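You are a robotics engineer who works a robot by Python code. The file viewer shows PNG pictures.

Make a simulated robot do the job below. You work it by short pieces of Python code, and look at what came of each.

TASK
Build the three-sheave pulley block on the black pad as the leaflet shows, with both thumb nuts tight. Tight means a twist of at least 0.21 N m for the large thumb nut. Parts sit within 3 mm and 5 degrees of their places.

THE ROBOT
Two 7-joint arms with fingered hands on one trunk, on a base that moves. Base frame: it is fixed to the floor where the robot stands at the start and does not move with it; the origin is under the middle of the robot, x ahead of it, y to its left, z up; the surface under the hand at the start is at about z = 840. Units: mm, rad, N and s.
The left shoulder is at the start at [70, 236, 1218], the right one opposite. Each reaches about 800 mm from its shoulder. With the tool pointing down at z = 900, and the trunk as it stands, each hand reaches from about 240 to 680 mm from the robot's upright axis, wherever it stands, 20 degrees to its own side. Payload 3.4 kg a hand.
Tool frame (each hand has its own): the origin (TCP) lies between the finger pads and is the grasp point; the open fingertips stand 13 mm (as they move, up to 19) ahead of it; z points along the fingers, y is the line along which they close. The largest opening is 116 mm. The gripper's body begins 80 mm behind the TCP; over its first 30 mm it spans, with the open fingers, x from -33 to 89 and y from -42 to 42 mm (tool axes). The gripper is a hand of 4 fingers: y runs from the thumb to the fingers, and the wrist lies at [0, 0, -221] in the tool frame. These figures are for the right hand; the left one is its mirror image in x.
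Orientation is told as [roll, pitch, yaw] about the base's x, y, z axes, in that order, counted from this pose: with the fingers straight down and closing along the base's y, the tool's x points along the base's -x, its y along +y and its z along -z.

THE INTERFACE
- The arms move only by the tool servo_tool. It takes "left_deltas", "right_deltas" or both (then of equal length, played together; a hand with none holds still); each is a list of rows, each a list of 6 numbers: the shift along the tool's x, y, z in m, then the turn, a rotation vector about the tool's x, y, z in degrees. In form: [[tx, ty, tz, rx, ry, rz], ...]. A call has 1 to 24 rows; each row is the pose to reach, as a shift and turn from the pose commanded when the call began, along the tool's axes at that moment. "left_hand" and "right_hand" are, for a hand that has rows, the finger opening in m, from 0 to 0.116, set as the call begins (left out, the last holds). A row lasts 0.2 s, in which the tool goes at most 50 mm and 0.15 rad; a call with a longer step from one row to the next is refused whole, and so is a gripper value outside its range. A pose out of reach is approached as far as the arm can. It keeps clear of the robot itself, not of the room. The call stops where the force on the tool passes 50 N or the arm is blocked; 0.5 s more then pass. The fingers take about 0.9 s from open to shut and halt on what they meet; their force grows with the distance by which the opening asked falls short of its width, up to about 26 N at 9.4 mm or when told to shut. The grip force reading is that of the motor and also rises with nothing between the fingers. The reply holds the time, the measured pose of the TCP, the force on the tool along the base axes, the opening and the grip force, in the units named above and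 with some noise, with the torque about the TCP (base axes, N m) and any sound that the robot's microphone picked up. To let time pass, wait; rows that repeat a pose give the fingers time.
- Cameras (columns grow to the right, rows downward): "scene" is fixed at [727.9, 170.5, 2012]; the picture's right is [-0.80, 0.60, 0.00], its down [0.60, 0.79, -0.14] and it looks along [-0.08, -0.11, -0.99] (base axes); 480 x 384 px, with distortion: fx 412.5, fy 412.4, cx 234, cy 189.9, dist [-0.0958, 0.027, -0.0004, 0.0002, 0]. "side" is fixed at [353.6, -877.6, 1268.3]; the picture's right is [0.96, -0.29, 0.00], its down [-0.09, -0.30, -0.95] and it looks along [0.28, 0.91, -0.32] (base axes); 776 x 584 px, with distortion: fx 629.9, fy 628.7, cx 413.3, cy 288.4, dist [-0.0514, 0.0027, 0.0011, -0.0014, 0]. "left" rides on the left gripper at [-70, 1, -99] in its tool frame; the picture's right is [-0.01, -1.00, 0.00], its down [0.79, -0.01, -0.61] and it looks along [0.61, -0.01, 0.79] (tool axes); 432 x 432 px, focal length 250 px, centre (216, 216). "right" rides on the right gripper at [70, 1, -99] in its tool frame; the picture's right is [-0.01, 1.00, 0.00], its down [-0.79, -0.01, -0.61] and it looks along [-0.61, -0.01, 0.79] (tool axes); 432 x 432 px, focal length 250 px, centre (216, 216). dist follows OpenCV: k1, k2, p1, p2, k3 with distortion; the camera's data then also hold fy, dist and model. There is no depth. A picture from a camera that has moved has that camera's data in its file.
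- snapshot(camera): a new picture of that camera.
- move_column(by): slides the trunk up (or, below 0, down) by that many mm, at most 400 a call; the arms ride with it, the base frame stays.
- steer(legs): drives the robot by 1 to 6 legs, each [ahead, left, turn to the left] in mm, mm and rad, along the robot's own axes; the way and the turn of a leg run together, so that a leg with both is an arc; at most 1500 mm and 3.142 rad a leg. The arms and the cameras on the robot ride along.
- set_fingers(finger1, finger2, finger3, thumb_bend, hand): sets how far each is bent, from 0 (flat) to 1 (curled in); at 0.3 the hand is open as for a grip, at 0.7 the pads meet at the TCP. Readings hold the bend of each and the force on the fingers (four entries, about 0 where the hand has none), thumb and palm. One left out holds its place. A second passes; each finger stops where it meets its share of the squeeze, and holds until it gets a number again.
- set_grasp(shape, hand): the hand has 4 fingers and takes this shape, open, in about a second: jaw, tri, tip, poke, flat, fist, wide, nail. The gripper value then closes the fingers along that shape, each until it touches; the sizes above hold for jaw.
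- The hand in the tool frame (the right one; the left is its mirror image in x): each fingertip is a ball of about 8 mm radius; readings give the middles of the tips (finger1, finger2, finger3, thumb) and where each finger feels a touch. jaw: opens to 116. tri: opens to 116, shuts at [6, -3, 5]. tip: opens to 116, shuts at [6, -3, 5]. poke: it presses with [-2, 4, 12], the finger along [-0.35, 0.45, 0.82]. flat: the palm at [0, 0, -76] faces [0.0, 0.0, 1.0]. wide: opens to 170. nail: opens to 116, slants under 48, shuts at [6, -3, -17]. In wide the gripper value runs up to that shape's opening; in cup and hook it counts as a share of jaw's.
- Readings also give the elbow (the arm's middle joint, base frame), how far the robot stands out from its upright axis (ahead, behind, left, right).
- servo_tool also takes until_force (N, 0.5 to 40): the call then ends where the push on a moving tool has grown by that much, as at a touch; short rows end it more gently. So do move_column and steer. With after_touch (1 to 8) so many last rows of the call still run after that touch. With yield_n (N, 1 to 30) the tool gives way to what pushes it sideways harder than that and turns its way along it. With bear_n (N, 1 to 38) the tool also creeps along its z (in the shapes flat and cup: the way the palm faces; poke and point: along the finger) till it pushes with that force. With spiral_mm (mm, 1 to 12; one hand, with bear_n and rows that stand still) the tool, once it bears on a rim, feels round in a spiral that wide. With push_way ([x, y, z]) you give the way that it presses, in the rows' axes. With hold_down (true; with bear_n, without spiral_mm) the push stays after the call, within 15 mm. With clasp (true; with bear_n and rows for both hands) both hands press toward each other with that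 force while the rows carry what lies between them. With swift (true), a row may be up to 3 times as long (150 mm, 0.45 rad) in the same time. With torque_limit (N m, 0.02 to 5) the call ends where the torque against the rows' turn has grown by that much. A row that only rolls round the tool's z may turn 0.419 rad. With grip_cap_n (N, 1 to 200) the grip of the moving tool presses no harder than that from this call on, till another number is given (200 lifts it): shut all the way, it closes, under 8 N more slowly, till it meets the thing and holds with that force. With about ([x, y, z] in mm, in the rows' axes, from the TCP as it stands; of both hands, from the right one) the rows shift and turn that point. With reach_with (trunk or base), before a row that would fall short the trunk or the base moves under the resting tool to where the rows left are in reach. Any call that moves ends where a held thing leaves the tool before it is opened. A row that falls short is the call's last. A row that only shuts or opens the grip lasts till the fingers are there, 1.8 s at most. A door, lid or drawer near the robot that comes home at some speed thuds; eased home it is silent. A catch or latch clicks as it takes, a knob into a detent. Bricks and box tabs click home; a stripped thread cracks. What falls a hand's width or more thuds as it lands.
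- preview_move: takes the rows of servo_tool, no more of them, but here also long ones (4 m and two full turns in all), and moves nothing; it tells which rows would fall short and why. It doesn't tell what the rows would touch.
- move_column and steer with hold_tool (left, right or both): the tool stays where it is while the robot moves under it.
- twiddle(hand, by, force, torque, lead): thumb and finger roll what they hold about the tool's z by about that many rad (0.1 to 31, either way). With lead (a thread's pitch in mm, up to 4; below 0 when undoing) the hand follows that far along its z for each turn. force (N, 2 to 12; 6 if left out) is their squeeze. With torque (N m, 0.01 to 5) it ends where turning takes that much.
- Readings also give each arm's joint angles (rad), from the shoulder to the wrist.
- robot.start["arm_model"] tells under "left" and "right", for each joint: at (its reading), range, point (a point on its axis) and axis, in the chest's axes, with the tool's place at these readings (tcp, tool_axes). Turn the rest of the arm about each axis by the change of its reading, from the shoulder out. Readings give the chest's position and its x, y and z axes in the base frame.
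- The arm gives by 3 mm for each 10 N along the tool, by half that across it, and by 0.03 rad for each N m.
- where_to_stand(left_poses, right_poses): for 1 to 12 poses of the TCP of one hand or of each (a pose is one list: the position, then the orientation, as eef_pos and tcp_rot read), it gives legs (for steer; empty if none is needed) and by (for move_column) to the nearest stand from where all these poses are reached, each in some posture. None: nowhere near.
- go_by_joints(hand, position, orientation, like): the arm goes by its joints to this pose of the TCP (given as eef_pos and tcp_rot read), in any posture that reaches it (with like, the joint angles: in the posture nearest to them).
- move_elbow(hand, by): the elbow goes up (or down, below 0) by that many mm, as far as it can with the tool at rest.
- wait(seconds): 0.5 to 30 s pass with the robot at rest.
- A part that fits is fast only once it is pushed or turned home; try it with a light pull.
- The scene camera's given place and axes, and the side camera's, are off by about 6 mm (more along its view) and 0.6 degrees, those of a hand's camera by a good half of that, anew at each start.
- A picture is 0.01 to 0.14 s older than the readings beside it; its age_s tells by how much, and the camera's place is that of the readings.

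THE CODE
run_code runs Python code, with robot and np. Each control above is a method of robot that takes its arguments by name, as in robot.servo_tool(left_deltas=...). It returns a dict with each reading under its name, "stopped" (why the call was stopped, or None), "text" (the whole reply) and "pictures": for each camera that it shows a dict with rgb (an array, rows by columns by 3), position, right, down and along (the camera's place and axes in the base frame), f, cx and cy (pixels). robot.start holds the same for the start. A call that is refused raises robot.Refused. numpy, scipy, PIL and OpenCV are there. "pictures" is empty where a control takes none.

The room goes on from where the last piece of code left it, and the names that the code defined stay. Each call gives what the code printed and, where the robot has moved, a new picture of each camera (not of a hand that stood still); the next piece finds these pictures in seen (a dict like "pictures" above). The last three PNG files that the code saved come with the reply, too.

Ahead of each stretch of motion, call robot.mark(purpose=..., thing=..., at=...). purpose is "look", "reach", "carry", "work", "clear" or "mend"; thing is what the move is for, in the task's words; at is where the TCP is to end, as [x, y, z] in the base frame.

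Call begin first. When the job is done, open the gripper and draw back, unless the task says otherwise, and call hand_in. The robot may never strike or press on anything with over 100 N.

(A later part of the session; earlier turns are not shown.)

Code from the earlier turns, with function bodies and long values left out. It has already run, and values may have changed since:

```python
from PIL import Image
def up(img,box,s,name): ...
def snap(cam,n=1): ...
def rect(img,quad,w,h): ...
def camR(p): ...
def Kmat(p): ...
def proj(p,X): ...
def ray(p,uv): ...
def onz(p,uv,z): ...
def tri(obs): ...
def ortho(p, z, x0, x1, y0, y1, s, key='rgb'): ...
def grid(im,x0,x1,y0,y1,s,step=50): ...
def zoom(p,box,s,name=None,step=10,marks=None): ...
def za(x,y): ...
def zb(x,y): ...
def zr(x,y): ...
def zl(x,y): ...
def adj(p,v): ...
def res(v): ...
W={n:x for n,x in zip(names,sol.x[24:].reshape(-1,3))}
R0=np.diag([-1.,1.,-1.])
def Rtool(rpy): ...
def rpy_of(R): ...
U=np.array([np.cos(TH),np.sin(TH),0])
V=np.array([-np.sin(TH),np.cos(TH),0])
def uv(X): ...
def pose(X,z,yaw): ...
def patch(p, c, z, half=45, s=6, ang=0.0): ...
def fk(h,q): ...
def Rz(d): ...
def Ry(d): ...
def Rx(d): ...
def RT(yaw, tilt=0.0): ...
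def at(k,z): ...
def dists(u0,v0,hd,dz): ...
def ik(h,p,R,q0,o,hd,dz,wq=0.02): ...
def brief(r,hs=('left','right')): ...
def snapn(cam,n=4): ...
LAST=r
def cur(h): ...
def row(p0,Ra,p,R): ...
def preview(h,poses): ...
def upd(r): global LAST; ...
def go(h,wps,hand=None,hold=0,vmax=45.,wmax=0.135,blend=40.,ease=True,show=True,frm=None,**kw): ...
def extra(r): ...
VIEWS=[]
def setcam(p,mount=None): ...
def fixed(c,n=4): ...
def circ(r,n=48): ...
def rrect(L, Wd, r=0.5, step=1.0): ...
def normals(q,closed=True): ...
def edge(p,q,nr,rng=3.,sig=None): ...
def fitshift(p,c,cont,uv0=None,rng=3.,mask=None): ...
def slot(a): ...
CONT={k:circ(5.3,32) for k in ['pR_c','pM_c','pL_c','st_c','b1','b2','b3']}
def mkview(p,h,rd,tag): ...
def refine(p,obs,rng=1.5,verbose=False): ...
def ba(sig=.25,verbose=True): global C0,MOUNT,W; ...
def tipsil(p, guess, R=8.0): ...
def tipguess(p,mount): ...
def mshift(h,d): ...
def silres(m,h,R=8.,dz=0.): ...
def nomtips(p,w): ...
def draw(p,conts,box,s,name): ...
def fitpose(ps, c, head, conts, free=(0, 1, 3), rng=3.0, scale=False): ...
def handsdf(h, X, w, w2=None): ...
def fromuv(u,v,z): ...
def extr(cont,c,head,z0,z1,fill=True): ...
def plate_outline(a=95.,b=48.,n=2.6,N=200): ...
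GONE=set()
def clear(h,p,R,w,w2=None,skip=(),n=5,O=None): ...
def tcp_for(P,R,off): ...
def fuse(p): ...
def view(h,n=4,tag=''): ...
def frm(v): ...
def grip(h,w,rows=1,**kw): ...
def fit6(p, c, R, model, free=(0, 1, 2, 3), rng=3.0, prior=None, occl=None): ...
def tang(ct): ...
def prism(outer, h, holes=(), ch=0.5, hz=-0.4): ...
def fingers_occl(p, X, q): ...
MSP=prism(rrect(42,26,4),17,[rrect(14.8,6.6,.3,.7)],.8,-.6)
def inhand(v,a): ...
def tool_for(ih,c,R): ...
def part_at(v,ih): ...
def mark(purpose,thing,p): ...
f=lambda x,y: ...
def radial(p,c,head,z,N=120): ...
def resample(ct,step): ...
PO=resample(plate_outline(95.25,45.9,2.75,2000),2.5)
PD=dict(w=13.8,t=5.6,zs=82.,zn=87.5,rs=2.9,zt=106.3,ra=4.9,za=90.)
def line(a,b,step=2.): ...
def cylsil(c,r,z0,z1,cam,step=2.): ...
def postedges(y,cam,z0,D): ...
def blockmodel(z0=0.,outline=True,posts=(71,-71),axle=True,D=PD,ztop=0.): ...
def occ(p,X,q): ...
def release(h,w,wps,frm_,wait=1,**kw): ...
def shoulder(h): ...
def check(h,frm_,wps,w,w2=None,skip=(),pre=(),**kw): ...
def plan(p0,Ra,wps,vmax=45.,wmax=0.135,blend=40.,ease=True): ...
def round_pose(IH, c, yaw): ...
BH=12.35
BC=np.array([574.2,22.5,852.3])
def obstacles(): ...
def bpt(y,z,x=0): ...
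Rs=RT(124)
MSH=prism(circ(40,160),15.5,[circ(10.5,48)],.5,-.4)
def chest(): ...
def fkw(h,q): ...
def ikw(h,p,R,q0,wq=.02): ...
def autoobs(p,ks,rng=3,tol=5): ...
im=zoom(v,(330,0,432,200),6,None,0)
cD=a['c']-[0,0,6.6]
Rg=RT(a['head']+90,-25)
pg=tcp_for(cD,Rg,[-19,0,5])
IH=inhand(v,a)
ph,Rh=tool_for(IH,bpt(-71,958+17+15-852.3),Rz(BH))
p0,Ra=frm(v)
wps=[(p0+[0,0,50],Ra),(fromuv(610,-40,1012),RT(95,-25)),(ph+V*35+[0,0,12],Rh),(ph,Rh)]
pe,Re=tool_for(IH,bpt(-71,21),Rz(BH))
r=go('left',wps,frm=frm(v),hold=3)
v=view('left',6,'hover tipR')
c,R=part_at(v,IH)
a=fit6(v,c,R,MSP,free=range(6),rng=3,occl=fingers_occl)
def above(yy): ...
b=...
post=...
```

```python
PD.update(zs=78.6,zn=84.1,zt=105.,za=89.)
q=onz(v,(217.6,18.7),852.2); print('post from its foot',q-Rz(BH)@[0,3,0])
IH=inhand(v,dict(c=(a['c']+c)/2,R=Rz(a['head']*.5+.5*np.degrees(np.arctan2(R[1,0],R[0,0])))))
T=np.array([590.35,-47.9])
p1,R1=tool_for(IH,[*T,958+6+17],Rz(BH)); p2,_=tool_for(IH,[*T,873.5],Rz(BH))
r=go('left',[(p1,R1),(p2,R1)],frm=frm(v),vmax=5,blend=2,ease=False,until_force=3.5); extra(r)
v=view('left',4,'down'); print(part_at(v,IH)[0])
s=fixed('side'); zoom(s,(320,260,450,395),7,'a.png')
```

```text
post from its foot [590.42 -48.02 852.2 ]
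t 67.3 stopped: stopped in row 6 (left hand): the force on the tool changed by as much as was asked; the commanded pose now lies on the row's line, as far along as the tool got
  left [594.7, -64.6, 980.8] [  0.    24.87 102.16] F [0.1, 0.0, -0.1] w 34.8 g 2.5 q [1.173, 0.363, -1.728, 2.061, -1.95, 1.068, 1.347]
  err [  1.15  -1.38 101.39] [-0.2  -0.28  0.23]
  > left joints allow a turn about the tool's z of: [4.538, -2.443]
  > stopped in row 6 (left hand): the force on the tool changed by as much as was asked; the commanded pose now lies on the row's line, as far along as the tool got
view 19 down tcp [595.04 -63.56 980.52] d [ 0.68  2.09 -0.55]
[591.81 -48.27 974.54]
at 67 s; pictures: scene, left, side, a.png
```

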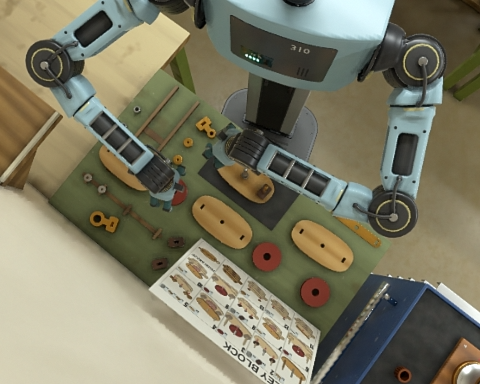

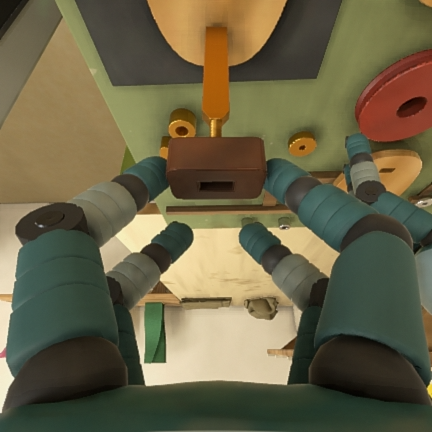

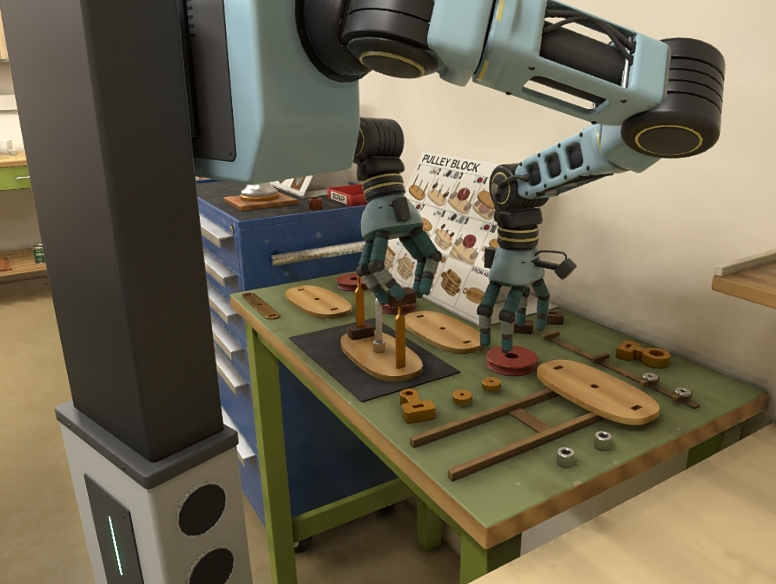

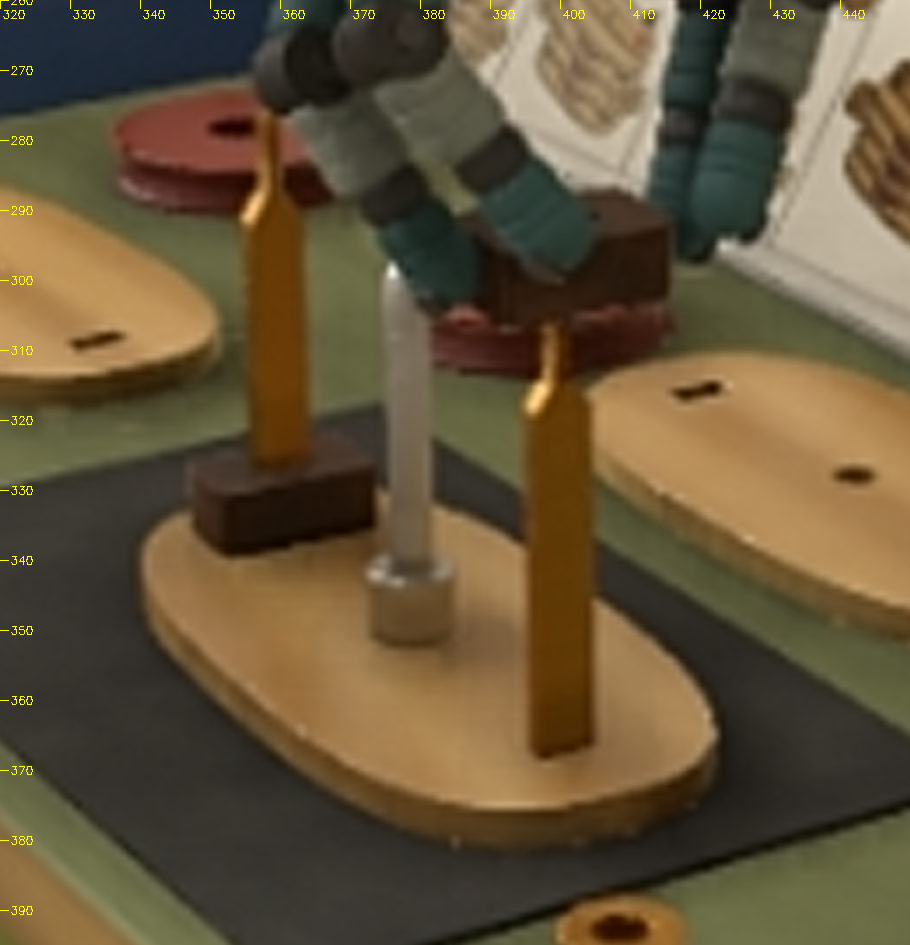

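```python
v=view('left',8,'rim')
c,R=part_at(v,IH); a=fit6(v,c,R,MSP,free=range(6),rng=3,occl=fingers_occl); print(a['c'],a['x'],a['e'],a['head'],'bottom',a['c']+a['R']@[0,0,-17])
for fr in [(0,1),(0,1,2)]:
    b=fit6(v,BC,Rz(BH),blockmodel(posts=(-71,),axle=False),free=fr,rng=4,occl=above(132)); print(b['c'],b['c']+Rz(BH)@[0,-71,0],b['e'])
post=np.vstack([line([sx*PD['w']/2,-71+sy*PD['t']/2,PD['zs']],[sx*3,-71+sy*PD['t']/2,PD['zn']],.5)[0] for sx in(1,-1) for sy in (1,-1)])
zoom(v,(110,0,320,210),6.5,'a.png',20,np.vstack([a['pts'][0],b['pts'][0],proj(v,b['c']+post@b['R'].T)]))
print(LAST['left_ft_torque'],LAST['left_finger forces'],LAST.get('left_touch'))
sc=fixed('scene',6); zoom(sc,(195,125,285,215),10,'b.png')
```

```text
view 20 rim tcp [595.04 -63.56 980.52] d [ 0.68  2.09 -0.55]
[591.96 -48.83 974.92] [ 0.15 -0.55  0.38 -0.36  4.5   1.14] 0.200903707065813 12.287664871342457 bottom [591.44 -47.66 957.97]
[576.03  21.41 852.3 ] [591.21 -47.94 852.3 ] 0.2634797363119127
[576.04  21.34 852.18] [591.23 -48.02 852.18] 0.2619943614766422
[0.02, 0.02, 0.01] [3.6, 0.0, 0.0, 0.1, 3.6, 0.1] [[-19.0, 20.6, 4.1], None, None, [-18.1, -20.9, 4.5]]
at 67 s; pictures: a.png, b.png
```

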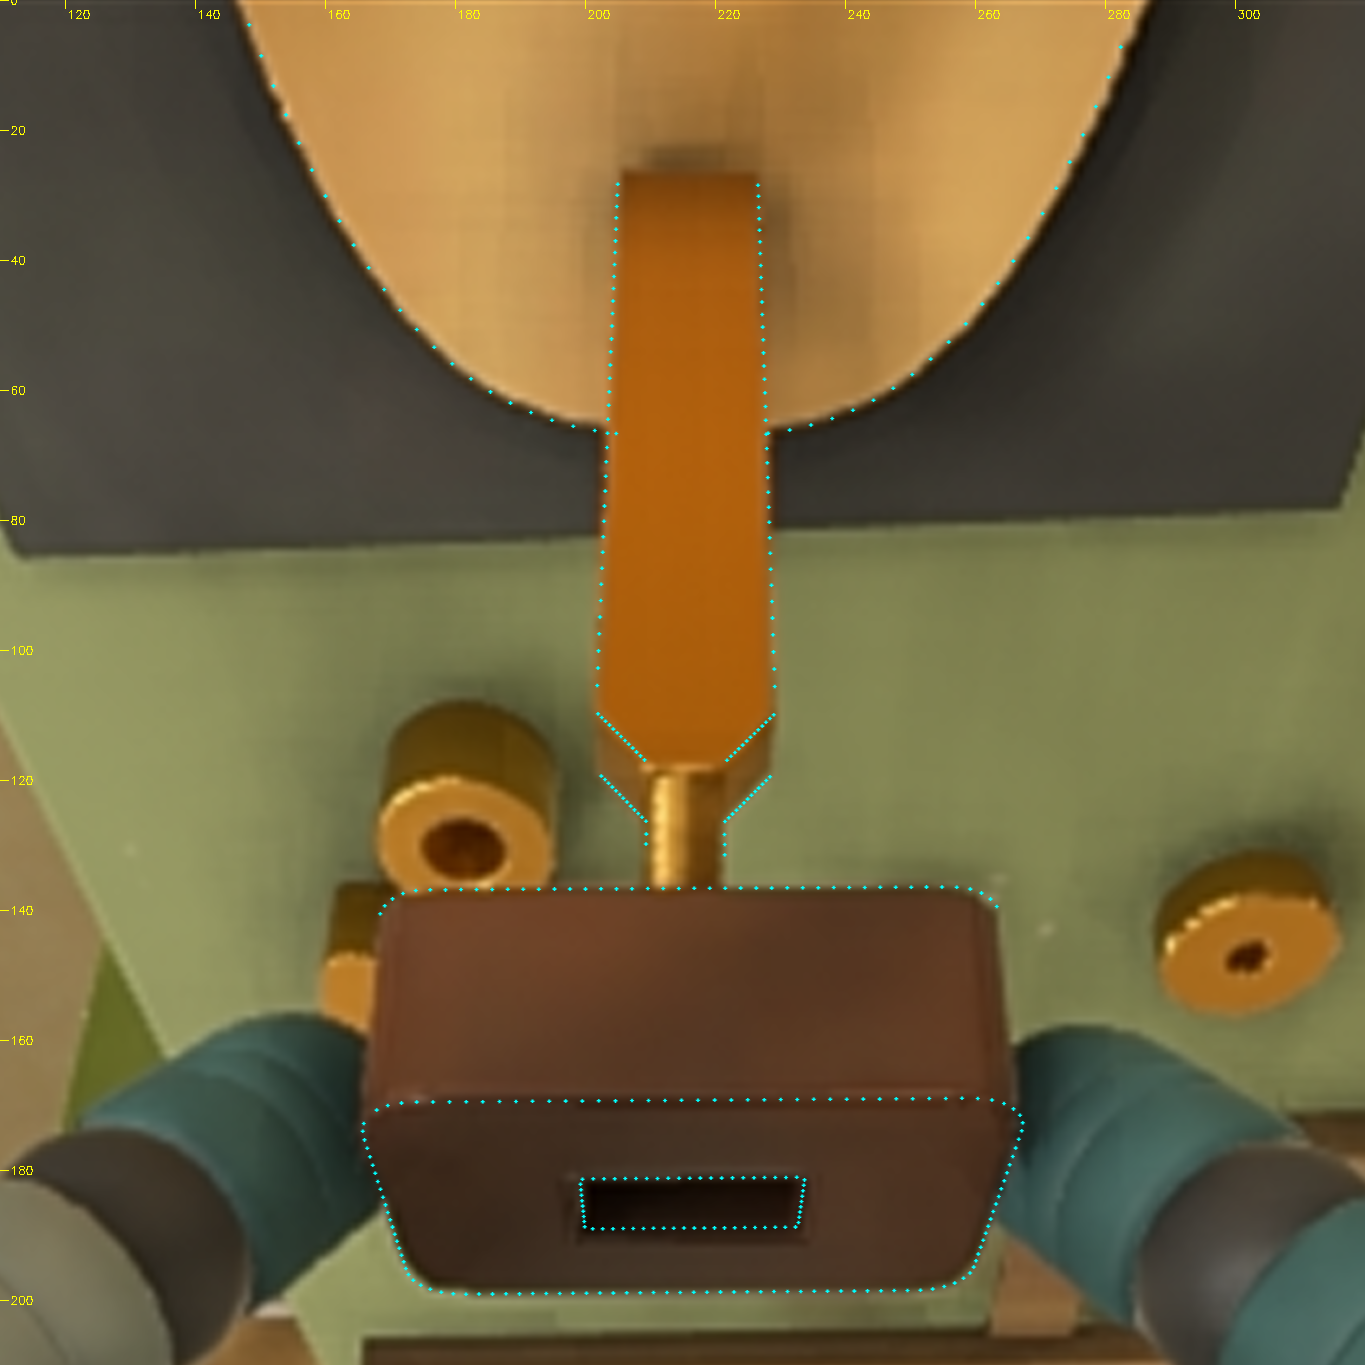

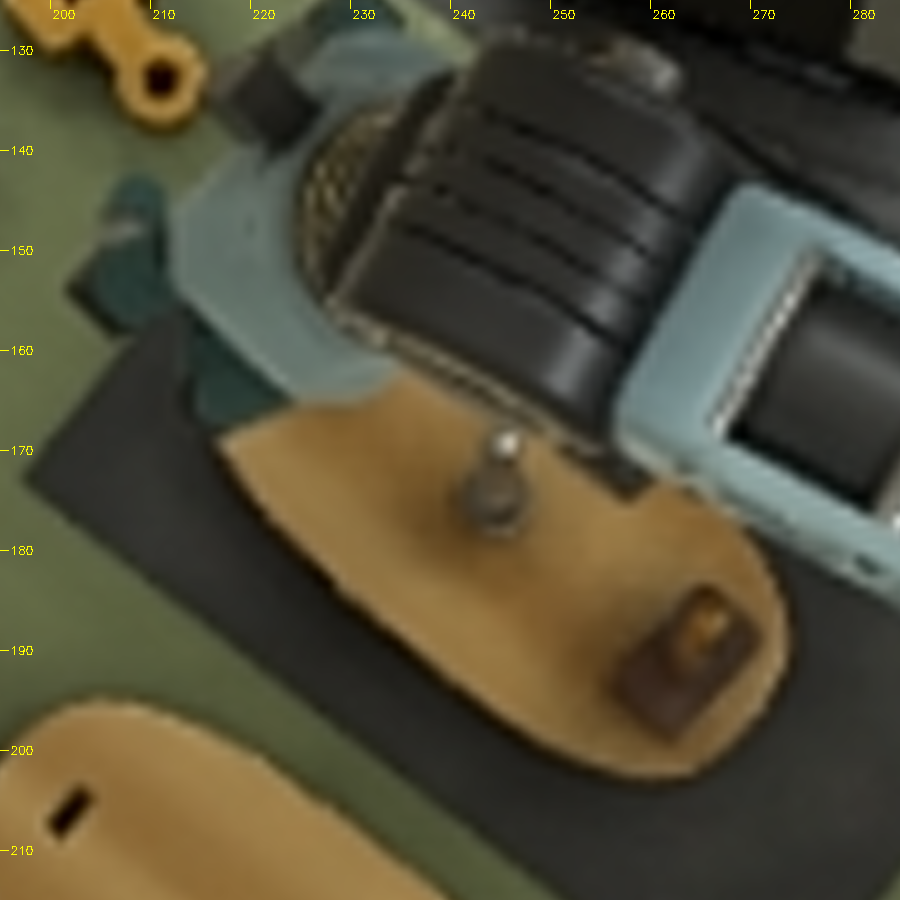

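```python
p0,Ra=frm(v)
wps=[(p0+V*.1+[0,0,-2],Ra),(p0+V*.7-U*.3+[0,0,-7],Ra),(p0+V*.7-U*.3+[0,0,-16],Ra)]
r=go('left',wps,frm=frm(v),vmax=2.5,blend=.5,ease=False,until_force=3.5,hand=30); extra(r); print(r['left_finger forces'])
v=view('left',4,'on stud')
c,R=part_at(v,IH); a=fit6(v,c,R,MSP,free=range(6),rng=3,occl=fingers_occl); print(a['c'],a['x'],a['e'],a['head'])
b=fit6(v,BC,Rz(BH),blockmodel(posts=(-71,),axle=False),free=(0,1),rng=4,occl=above(132)); print(b['c'],b['c']+Rz(BH)@[0,-71,0],b['e'])
zoom(v,(110,20,320,210),6,'a.png',20,np.vstack([a['pts'][0],b['pts'][0]]))
```

```text
t 69.4 stopped: None
  left [593.0, -63.0, 964.1] [  0.11  24.87 102.16] F [0.7, 1.5, -0.5] w 31.6 g 6.4 q [1.145, 0.363, -1.752, 2.035, -1.979, 1.042, 1.332]
  err [-1.57 -0.04 -0.42] [-0.02  0.12 -0.04]
  > left joints allow a turn about the tool's z of: [4.538, -2.443]
[7.7, 0.0, 0.0, 0.0, 7.7, 0.0]
view 21 on stud tcp [593.58 -62.69 963.48] d [ 1.16  0.63 -1.24]
[590.07 -47.66 957.88] [-0.29 -0.25  0.39  0.49  2.11  0.4 ] 0.1959034655632592 13.011916158649868
[575.32  21.5  852.3 ] [590.51 -47.85 852.3 ] 0.22495189070215083
at 69 s; pictures: scene, left, side, a.png
```

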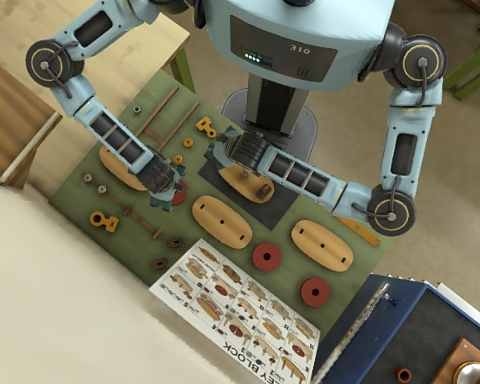

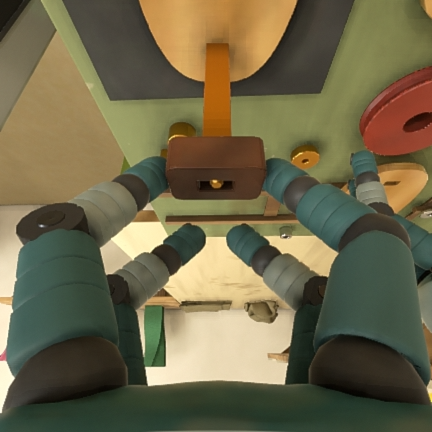

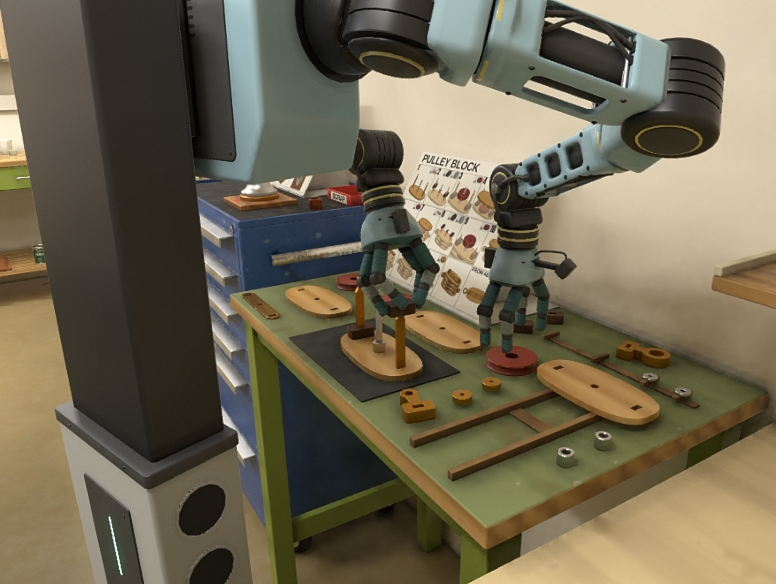

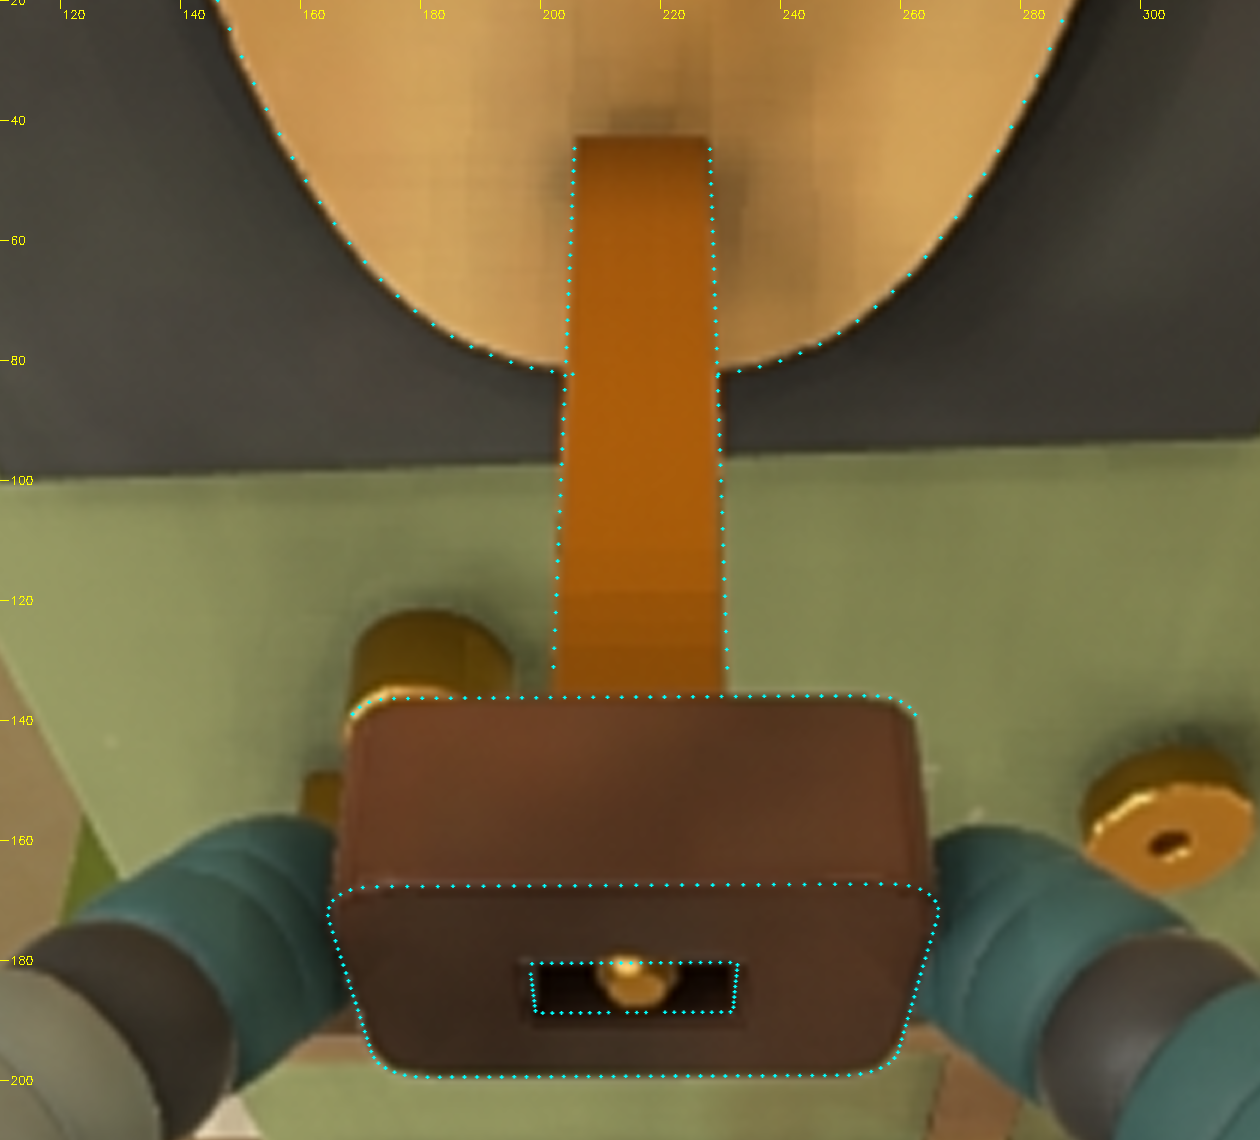

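```python
p0,Ra=frm(v); d=V*.3
r=go('left',[(p0+d+[0,0,-5],Ra),(p0+d+[0,0,873.5-957.7],Ra)],frm=frm(v),vmax=5,blend=2,ease=False,until_force=4); extra(r)
v=view('left',4,'down'); print(part_at(v,IH)[0])
s=fixed('side'); zoom(s,(320,260,450,395),7,'a.png')
for i,ps_,yy in [(7,(71,),119),(8,(71,),119)]:
    p=VIEWS[i]
    for fr in [(0,1),(0,1,2)]:
        b=fit6(p,BC,Rz(BH),blockmodel(posts=ps_,axle=False),free=fr,rng=3,occl=above(yy)); print(i,b['c'],b['c']+Rz(BH)@[0,71,0],b['e'])
```

```text
t 73.4 stopped: None
  left [593.9, -61.4, 878.7] [  0.11  24.87 102.16] F [0.7, -0.8, -0.1] w 30.8 g 5.9 q [1.0, 0.325, -1.843, 1.827, -2.086, 0.902, 1.229]
  err [ 0.4   1.   -0.58] [0.01 0.01 0.02]
  > left joints allow a turn about the tool's z of: [5.061, -2.618]
view 22 down tcp [594.39 -60.98 878.97] d [0.98 0.85 0.53]
[591.16 -45.69 872.99]
7 [574.17  22.5  852.3 ] [558.98  91.86 852.3 ] 0.260529101086594
7 [574.18  22.44 852.4 ] [558.99  91.8  852.4 ] 0.26547523973406206
8 [574.02  23.18 852.3 ] [558.83  92.54 852.3 ] 0.26812725395201026
8 [574.15  22.62 853.15] [558.96  91.98 853.15] 0.21899445374746207
at 73 s; pictures: scene, left, side, a.png
```

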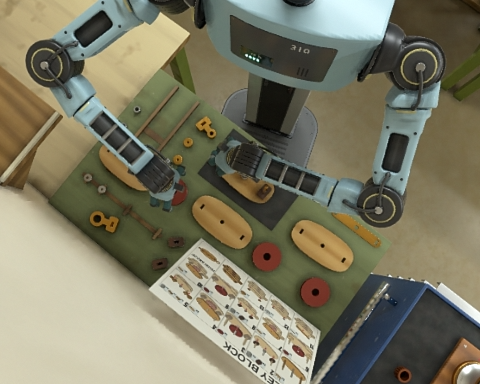

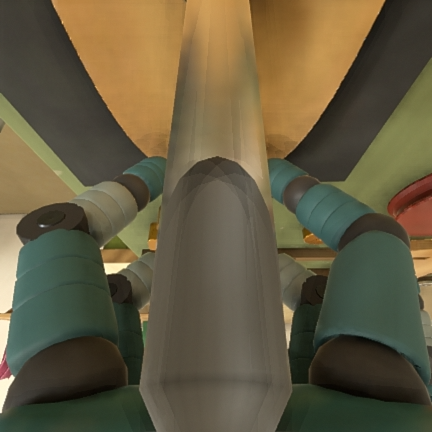

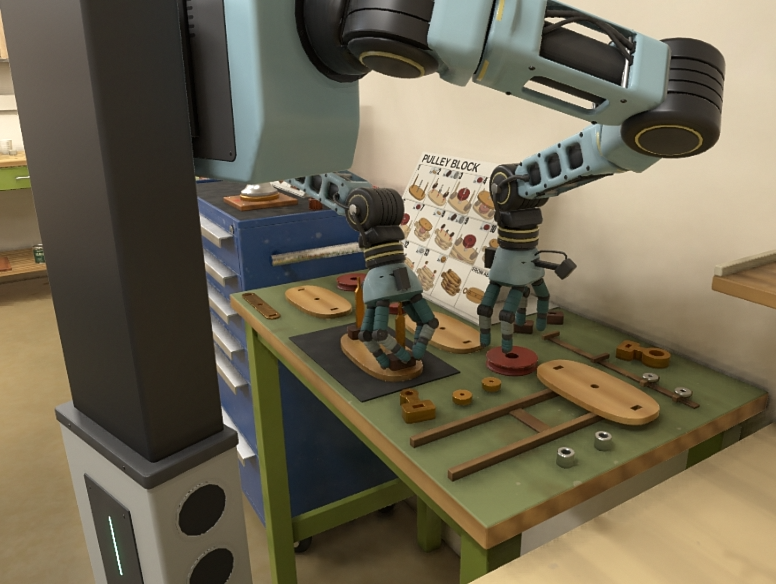

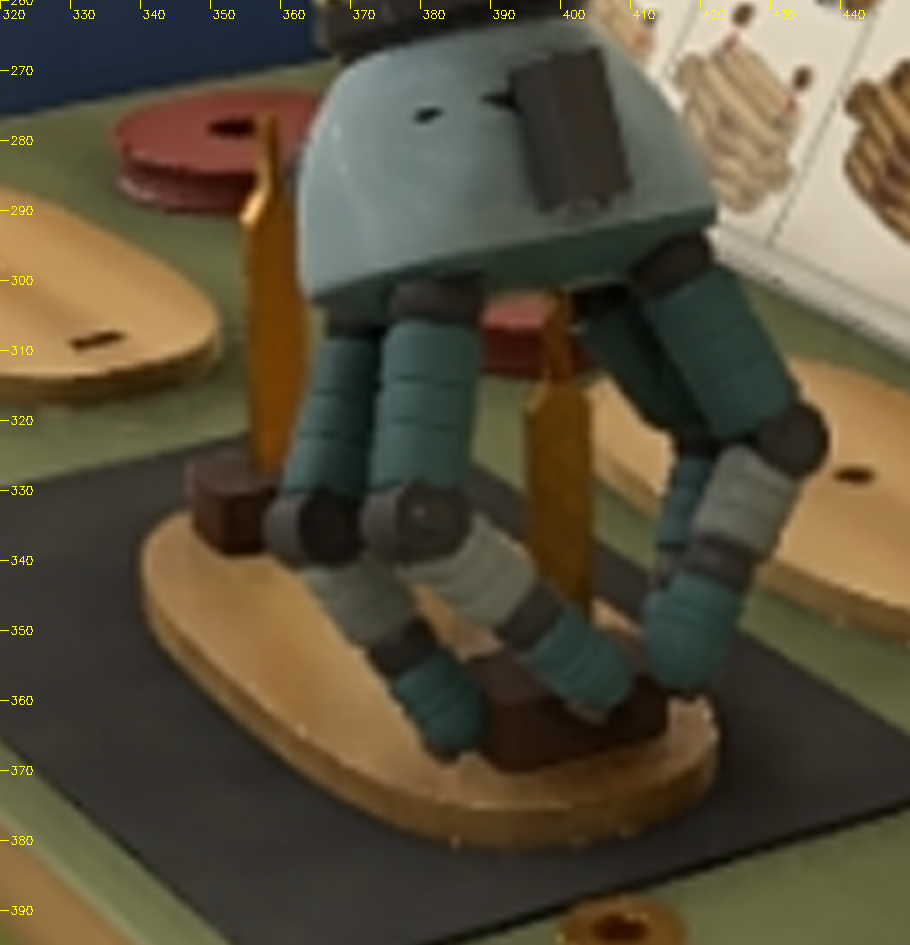

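```python
print(LAST['right_fingertips'])
p0,Ra=frm(v); up_=(p0+[0,0,116],Ra)
RpL=RT(108,0); ppL=tcp_for(at('pL_c',848),RpL,[10,0,5]); print(uv(ppL),clear('left',ppL,RpL,104,skip=['pL']))
wps=[(fromuv(585,20,1000),RT(105,-10)),(ppL+[0,0,90]-V*20,RpL),(ppL+[0,0,50],RpL)]
check('left',up_,wps,104,pre=[up_])
mark('clear','spacer block',up_[0])
r=release('left',49,[up_],(p0,Ra),wait=2,vmax=40)
mark('reach','cheek plate',ppL)
r=go('left',wps,hand=104,frm=up_,hold=2); extra(r); print(r['left_fingertips'])
vL=v=view('left',6,'pre pL')
def slotc(y,L=15.,Wd=7.): return rrect(L,Wd,.3,.7)+[0,y,0]
MPL=prism(PO,9.2,[slotc(71),slotc(-71),circ(5.4,32)],.8,-.5)
a=fit6(v,at('pL_c',849.2),Rz(18),MPL,free=(0,1,2,3),rng=4,occl=fingers_occl); print(a['c'],a['head'],a['e'])
zoom(v,(80,0,350,280),4.5,'a.png',20,a['pts'][0])
s=fixed('side'); zoom(s,(320,260,450,395),7,'b.png')
```

```text
[[19.5, 51.3, 4.9], [-18.9, 52.0, 4.7], [-19.3, -51.6, 5.4], [18.2, -52.6, 4.9]]
[581.27 177.3  853.  ] [(16.0, 'shL', 'dist+1-1'), (67.9, 'shM', 'dist-1-1'), (69.9, 'cabinet', 'cam')]
14 rows; reach 318 390 clear [((41.1, 'shL', 'dist+1-1'), 13), ((45.7, 'shL', 'dist+1-1'), 12), ((47.1, 'tipL', 'dist+1+1'), 4)]
every row is in reach
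t 76.1 stopped: None
  left [592.9, -62.1, 995.5] [  0.11  24.87 102.16] F [0.8, -0.6, 0.0] w 48.9 g 0.1 q [1.182, 0.372, -1.691, 2.091, -1.927, 1.105, 1.356]
  > left joints allow a turn about the tool's z of: [4.363, -1.745]
t 79.9 stopped: None
  left [515.3, 319.6, 904.2] [  0.17   0.11 107.77] F [-0.5, -0.8, 0.5] w 102.7 g 0.1 q [1.236, 1.11, -1.822, 1.883, -1.911, 1.105, 0.604]
  err [-1.29 -0.48  1.2 ] [-0.16  0.13 -0.23]
  > left joints allow a turn about the tool's z of: [3.665, -2.443]
[[-19.3, 59.6, 5.4], [18.7, 60.3, 5.1], [18.7, -59.6, 5.2], [-19.0, -61.0, 3.8]]
view 23 pre pL tcp [515.76 320.42 903.66] d [ 0.92  1.64 -1.08]
[520.87 312.3  850.17] 17.986484004966346 0.27896965092931053
at 80 s; pictures: scene, left, side, a.png, b.png
```

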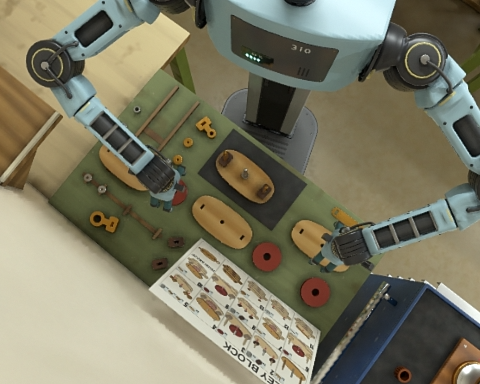

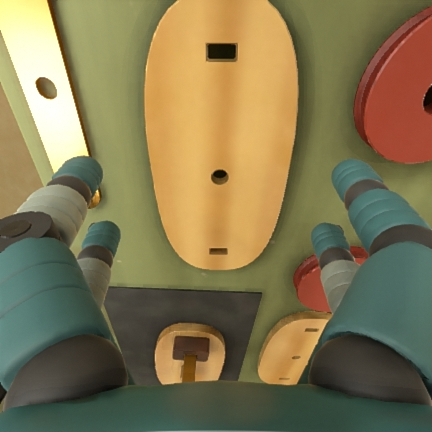

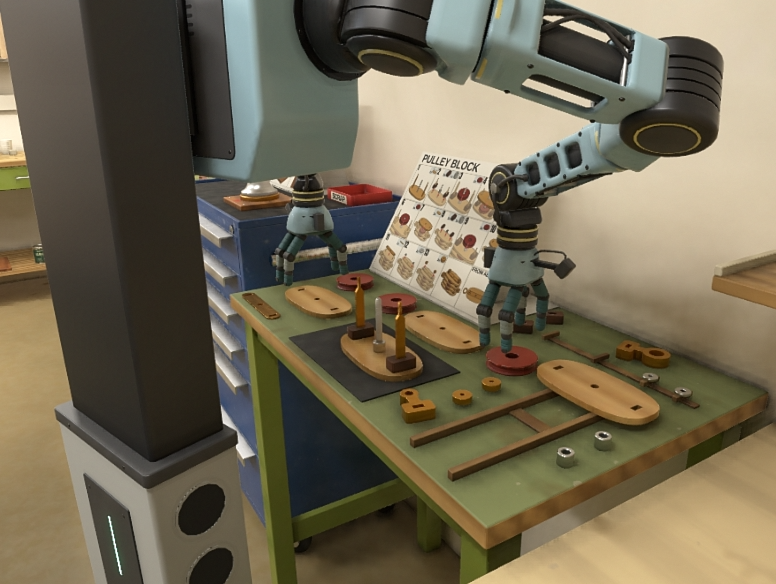

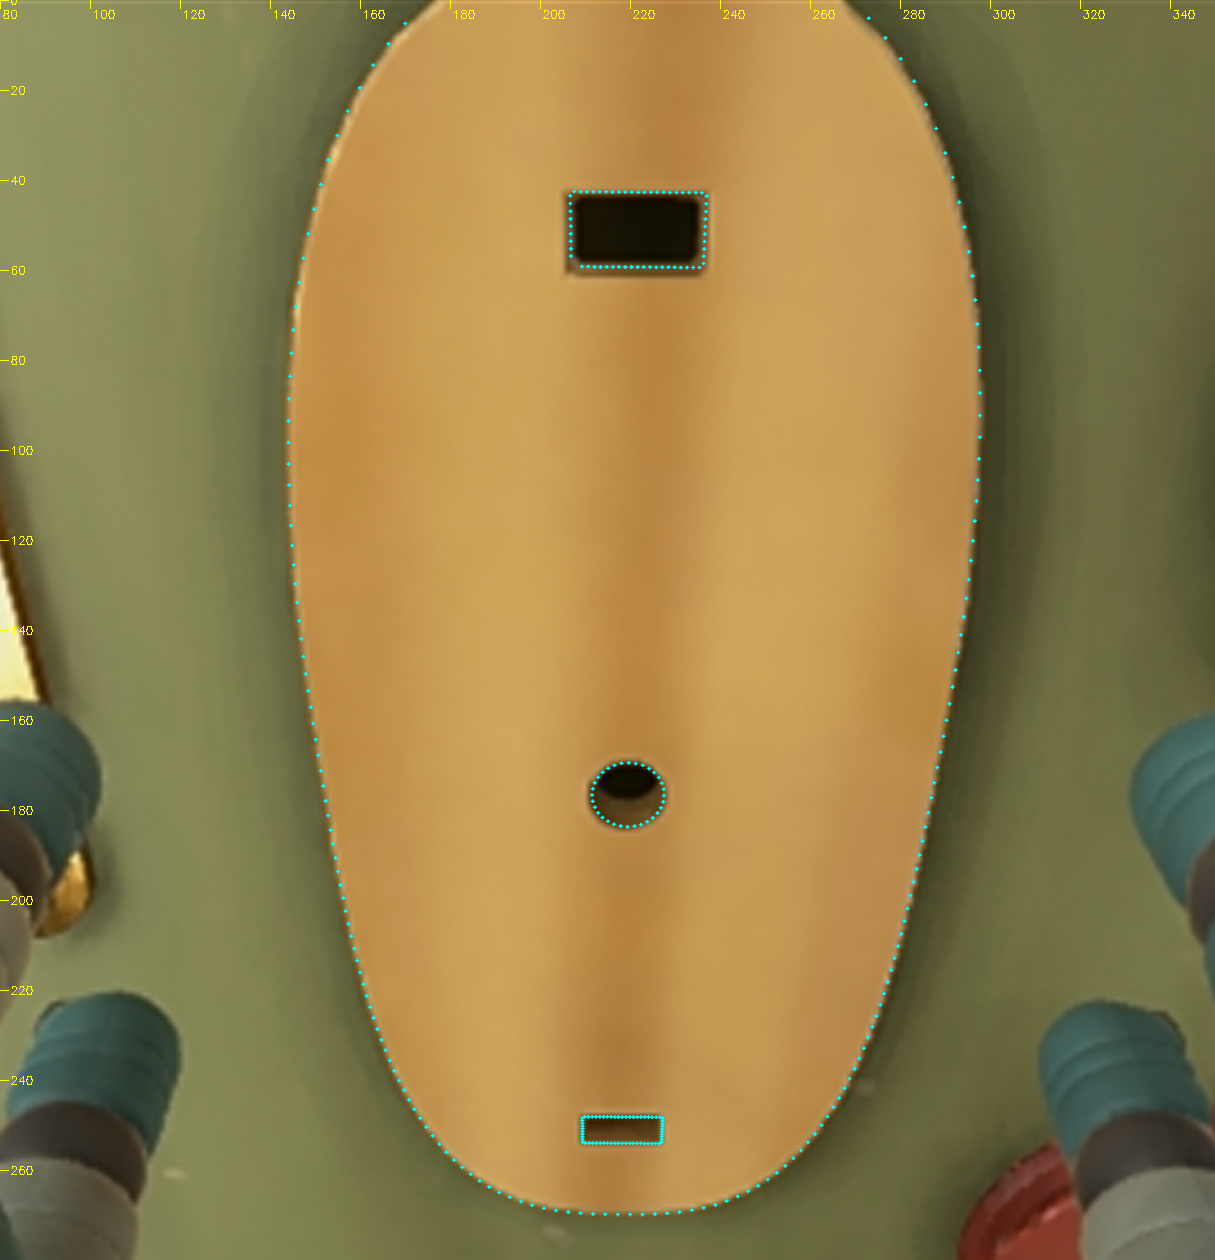

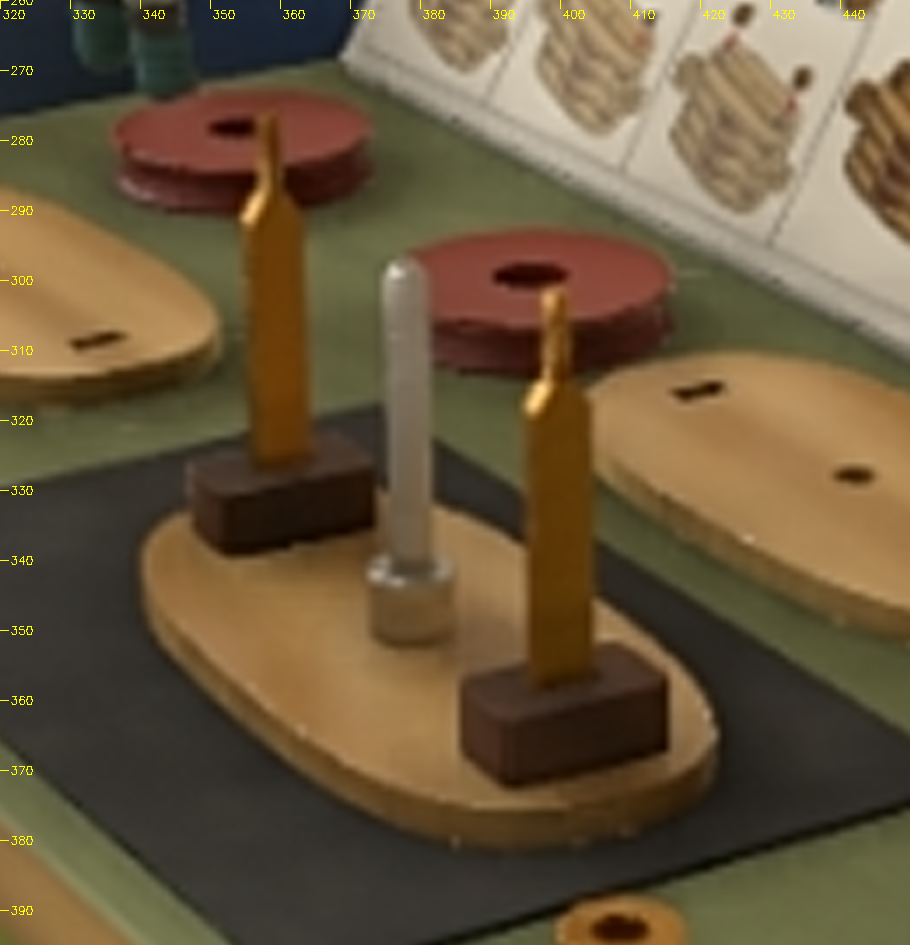

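```python
v=view('right',4,'pre shR')
a=fit6(v,at('shR',855.5),Rz(0),MSH,free=(0,1,2),rng=4,occl=fingers_occl); print(a['c'],a['e'])
v['obs']['shR']=proj(v,a['c']-[0,0,.4])[0]
ps=tcp_for(a['c']-[0,0,6.6],Rs,[0,0,5])
mark('reach','sheave',ps)
r=go('right',[(ps+[0,0,20],Rs)],frm=frm(v),show=False)
r=go('right',[(ps,Rs)],frm=(ps+[0,0,20],Rs),vmax=10,until_force=4); extra(r)
if not r['stopped']: r=grip('right',56,grip_cap_n=22); print(r.get('right_touch'))
v=view('right',4,'grip shR')
a=fit6(v,v['tp']+v['tR']@np.array([0,0,-1.6]),Rz(0),MSH,free=(0,1,2,4,5),rng=5,occl=fingers_occl); print(a['c'],a['x'],a['e'])
IH=inhand(v,a); print(IH[0])
zoom(v,(80,80,350,310),4.5,'a.png',20,a['pts'][0])
```

```text
view 24 pre shR tcp [764.24 -66.17 898.3 ] d [ 0.09 -0.74  0.2 ]
[763.94 -66.18 855.56] 0.22773844266752302
t 81.9 stopped: None
  right [763.9, -66.0, 854.8] [ -0.29  -0.17 124.05] F [-0.2, -0.1, 0.6] w 88.9 g 0.0 q [1.131, 0.778, -1.841, 1.766, -2.044, 1.086, 1.14]
  err [-0.04  0.18  0.84] [ 0.3  -0.14  0.04]
  > right joints allow a turn about the tool's z of: [1.92, -4.189]
t 83.3 stopped: None
  right [763.8, -65.9, 854.7] [ -0.29  -0.17 124.05] F [0.3, 0.5, -0.2] w 62.6 g 18.9 q [1.129, 0.78, -1.841, 1.768, -2.044, 1.086, 1.14]
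  tips [[18.6, 39.8, 4.9], [-19.2, 38.7, 4.8], [-19.5, -40.9, 4.5], [18.8, -39.4, 3.6]] ff [17.6, 18.8, 16.9, 0.0, 18.4, 0.0]
  > right joints allow a turn about the tool's z of: [1.92, -4.189]
[[16.1, 36.0, 5.4], [-15.9, 35.6, 4.8], [-16.2, -36.4, 4.9], [16.6, -35.0, 3.5]]
view 25 grip shR tcp [763.47 -66.31 854.54] d [-0.65 -0.82 -0.31]
[763.66 -66.96 856.46] [ 0.19 -0.64  0.31  0.    0.14 -0.9 ] 0.33978778739988025
[ 0.64  0.2  -1.92]
at 83 s; pictures: scene, right, side, a.png
```

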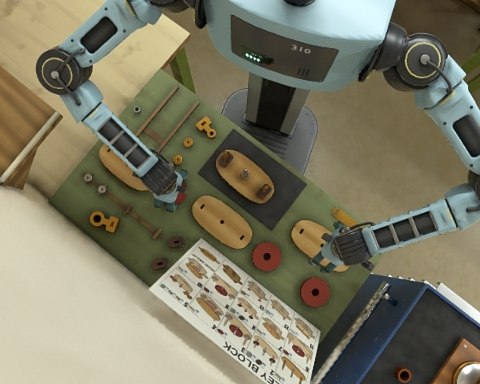

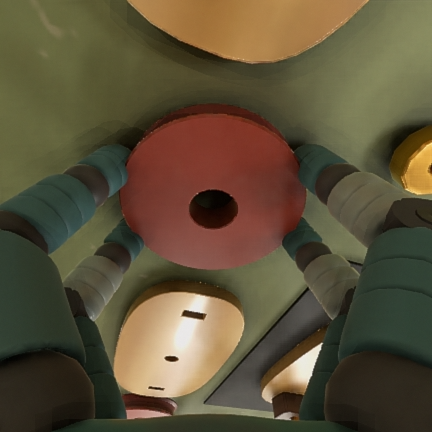

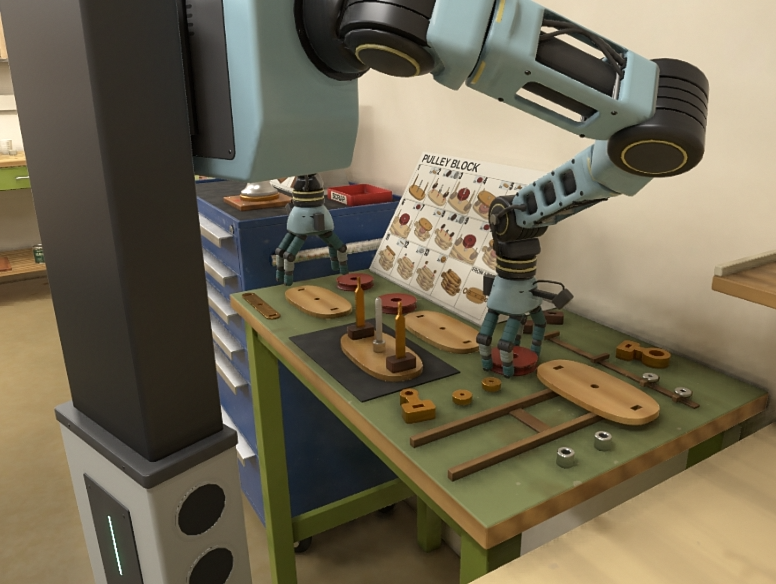

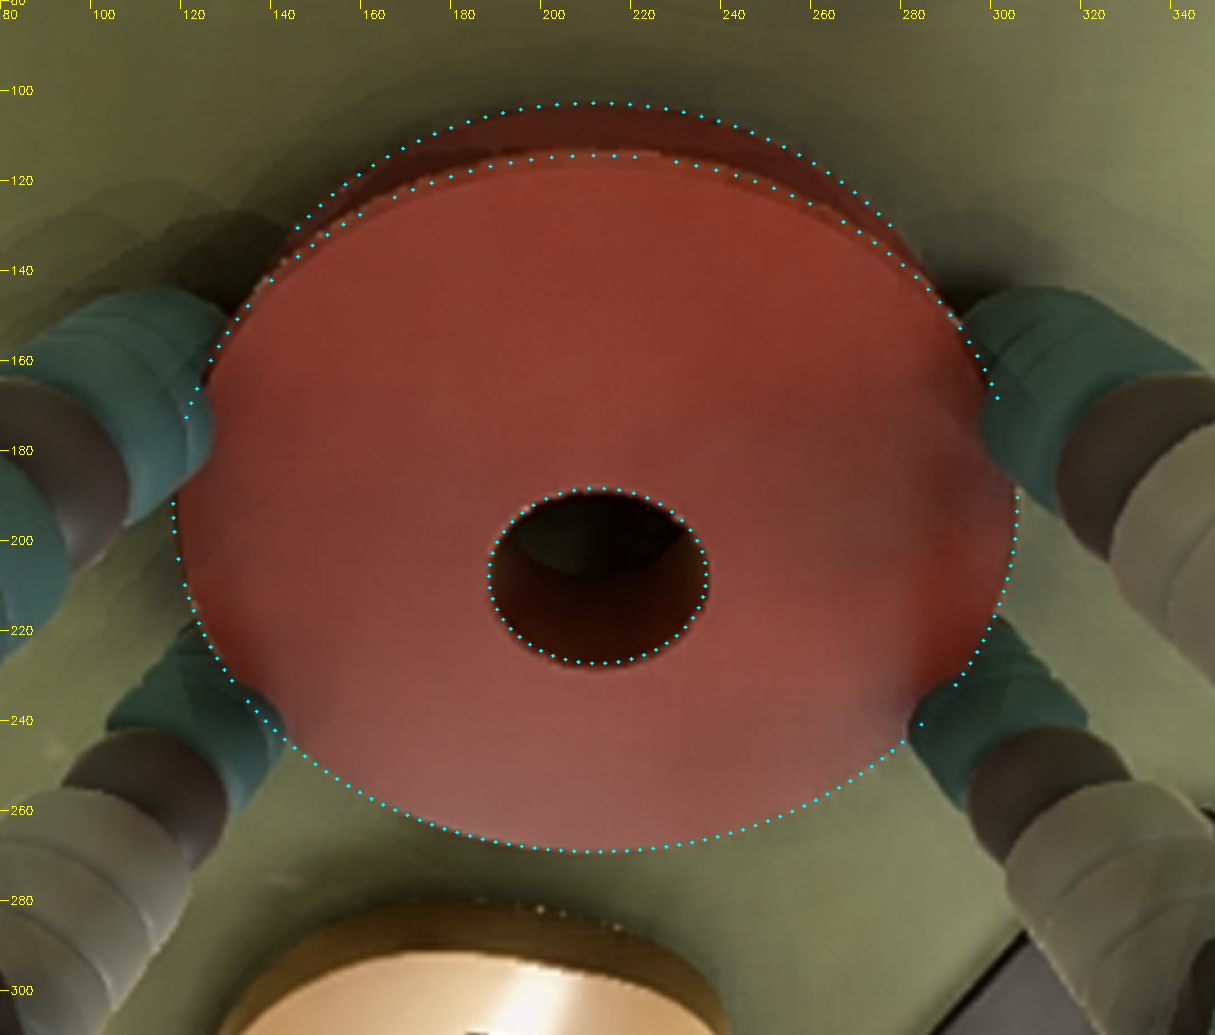

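```python
IH=(np.array([.25,.1,-1.5]),R0.T.copy()); GONE.add('shR')
Rh=RT(124); ph=tcp_for(bpt(0,958+8+15.5-852.3),Rh,IH[0]); p0,Ra=frm(v)
wps=[(p0+[0,0,70],Rh),(ph+U*70-V*45+[0,0,14],Rh),(ph,Rh)]
check('right',frm(v),wps,64)
mark('carry','sheave',tcp_for(bpt(0,15.5),Rh,IH[0]))
r=go('right',wps,frm=frm(v),hold=3); extra(r)
v=view('right',6,'hover sheave')
c,R=part_at(v,IH); a=fit6(v,c,R,MSH,free=(0,1,2),rng=3,occl=fingers_occl); print(c,a['x'],a['e'])
zoom(v,(40,0,400,300),4,'a.png',20,np.vstack([a['pts'][0],proj(v,BC+PO@Rz(BH).T)]))
```

```text
10 rows; reach 336 402 clear [((20.8, 'tipR', 'dist+1+1'), 6), ((28.3, 'tipR', 'dist+1+1'), 7), ((29.8, 'tipR', 'dist+1+1'), 5)]
every row is in reach
t 86.1 stopped: None
  right [574.7, 23.0, 979.5] [  0.06   0.23 123.87] F [0.0, 0.3, -0.9] w 62.9 g 19.4 q [1.25, 0.335, -1.733, 2.084, -1.967, 1.496, 1.777]
  err [ 0.56  0.24 -0.5 ] [-0.22 -0.08 -0.13]
  > right joints allow a turn about the tool's z of: [1.571, -4.887]
view 26 hover sheave tcp [574.91  23.47 979.5 ] d [ 0.43  0.93 -0.01]
[574.97  23.21 981.  ] [ 0.24 -0.04 -0.2   0.    0.    0.  ] 0.3599703325026454
at 86 s; pictures: scene, right, side, a.png
```

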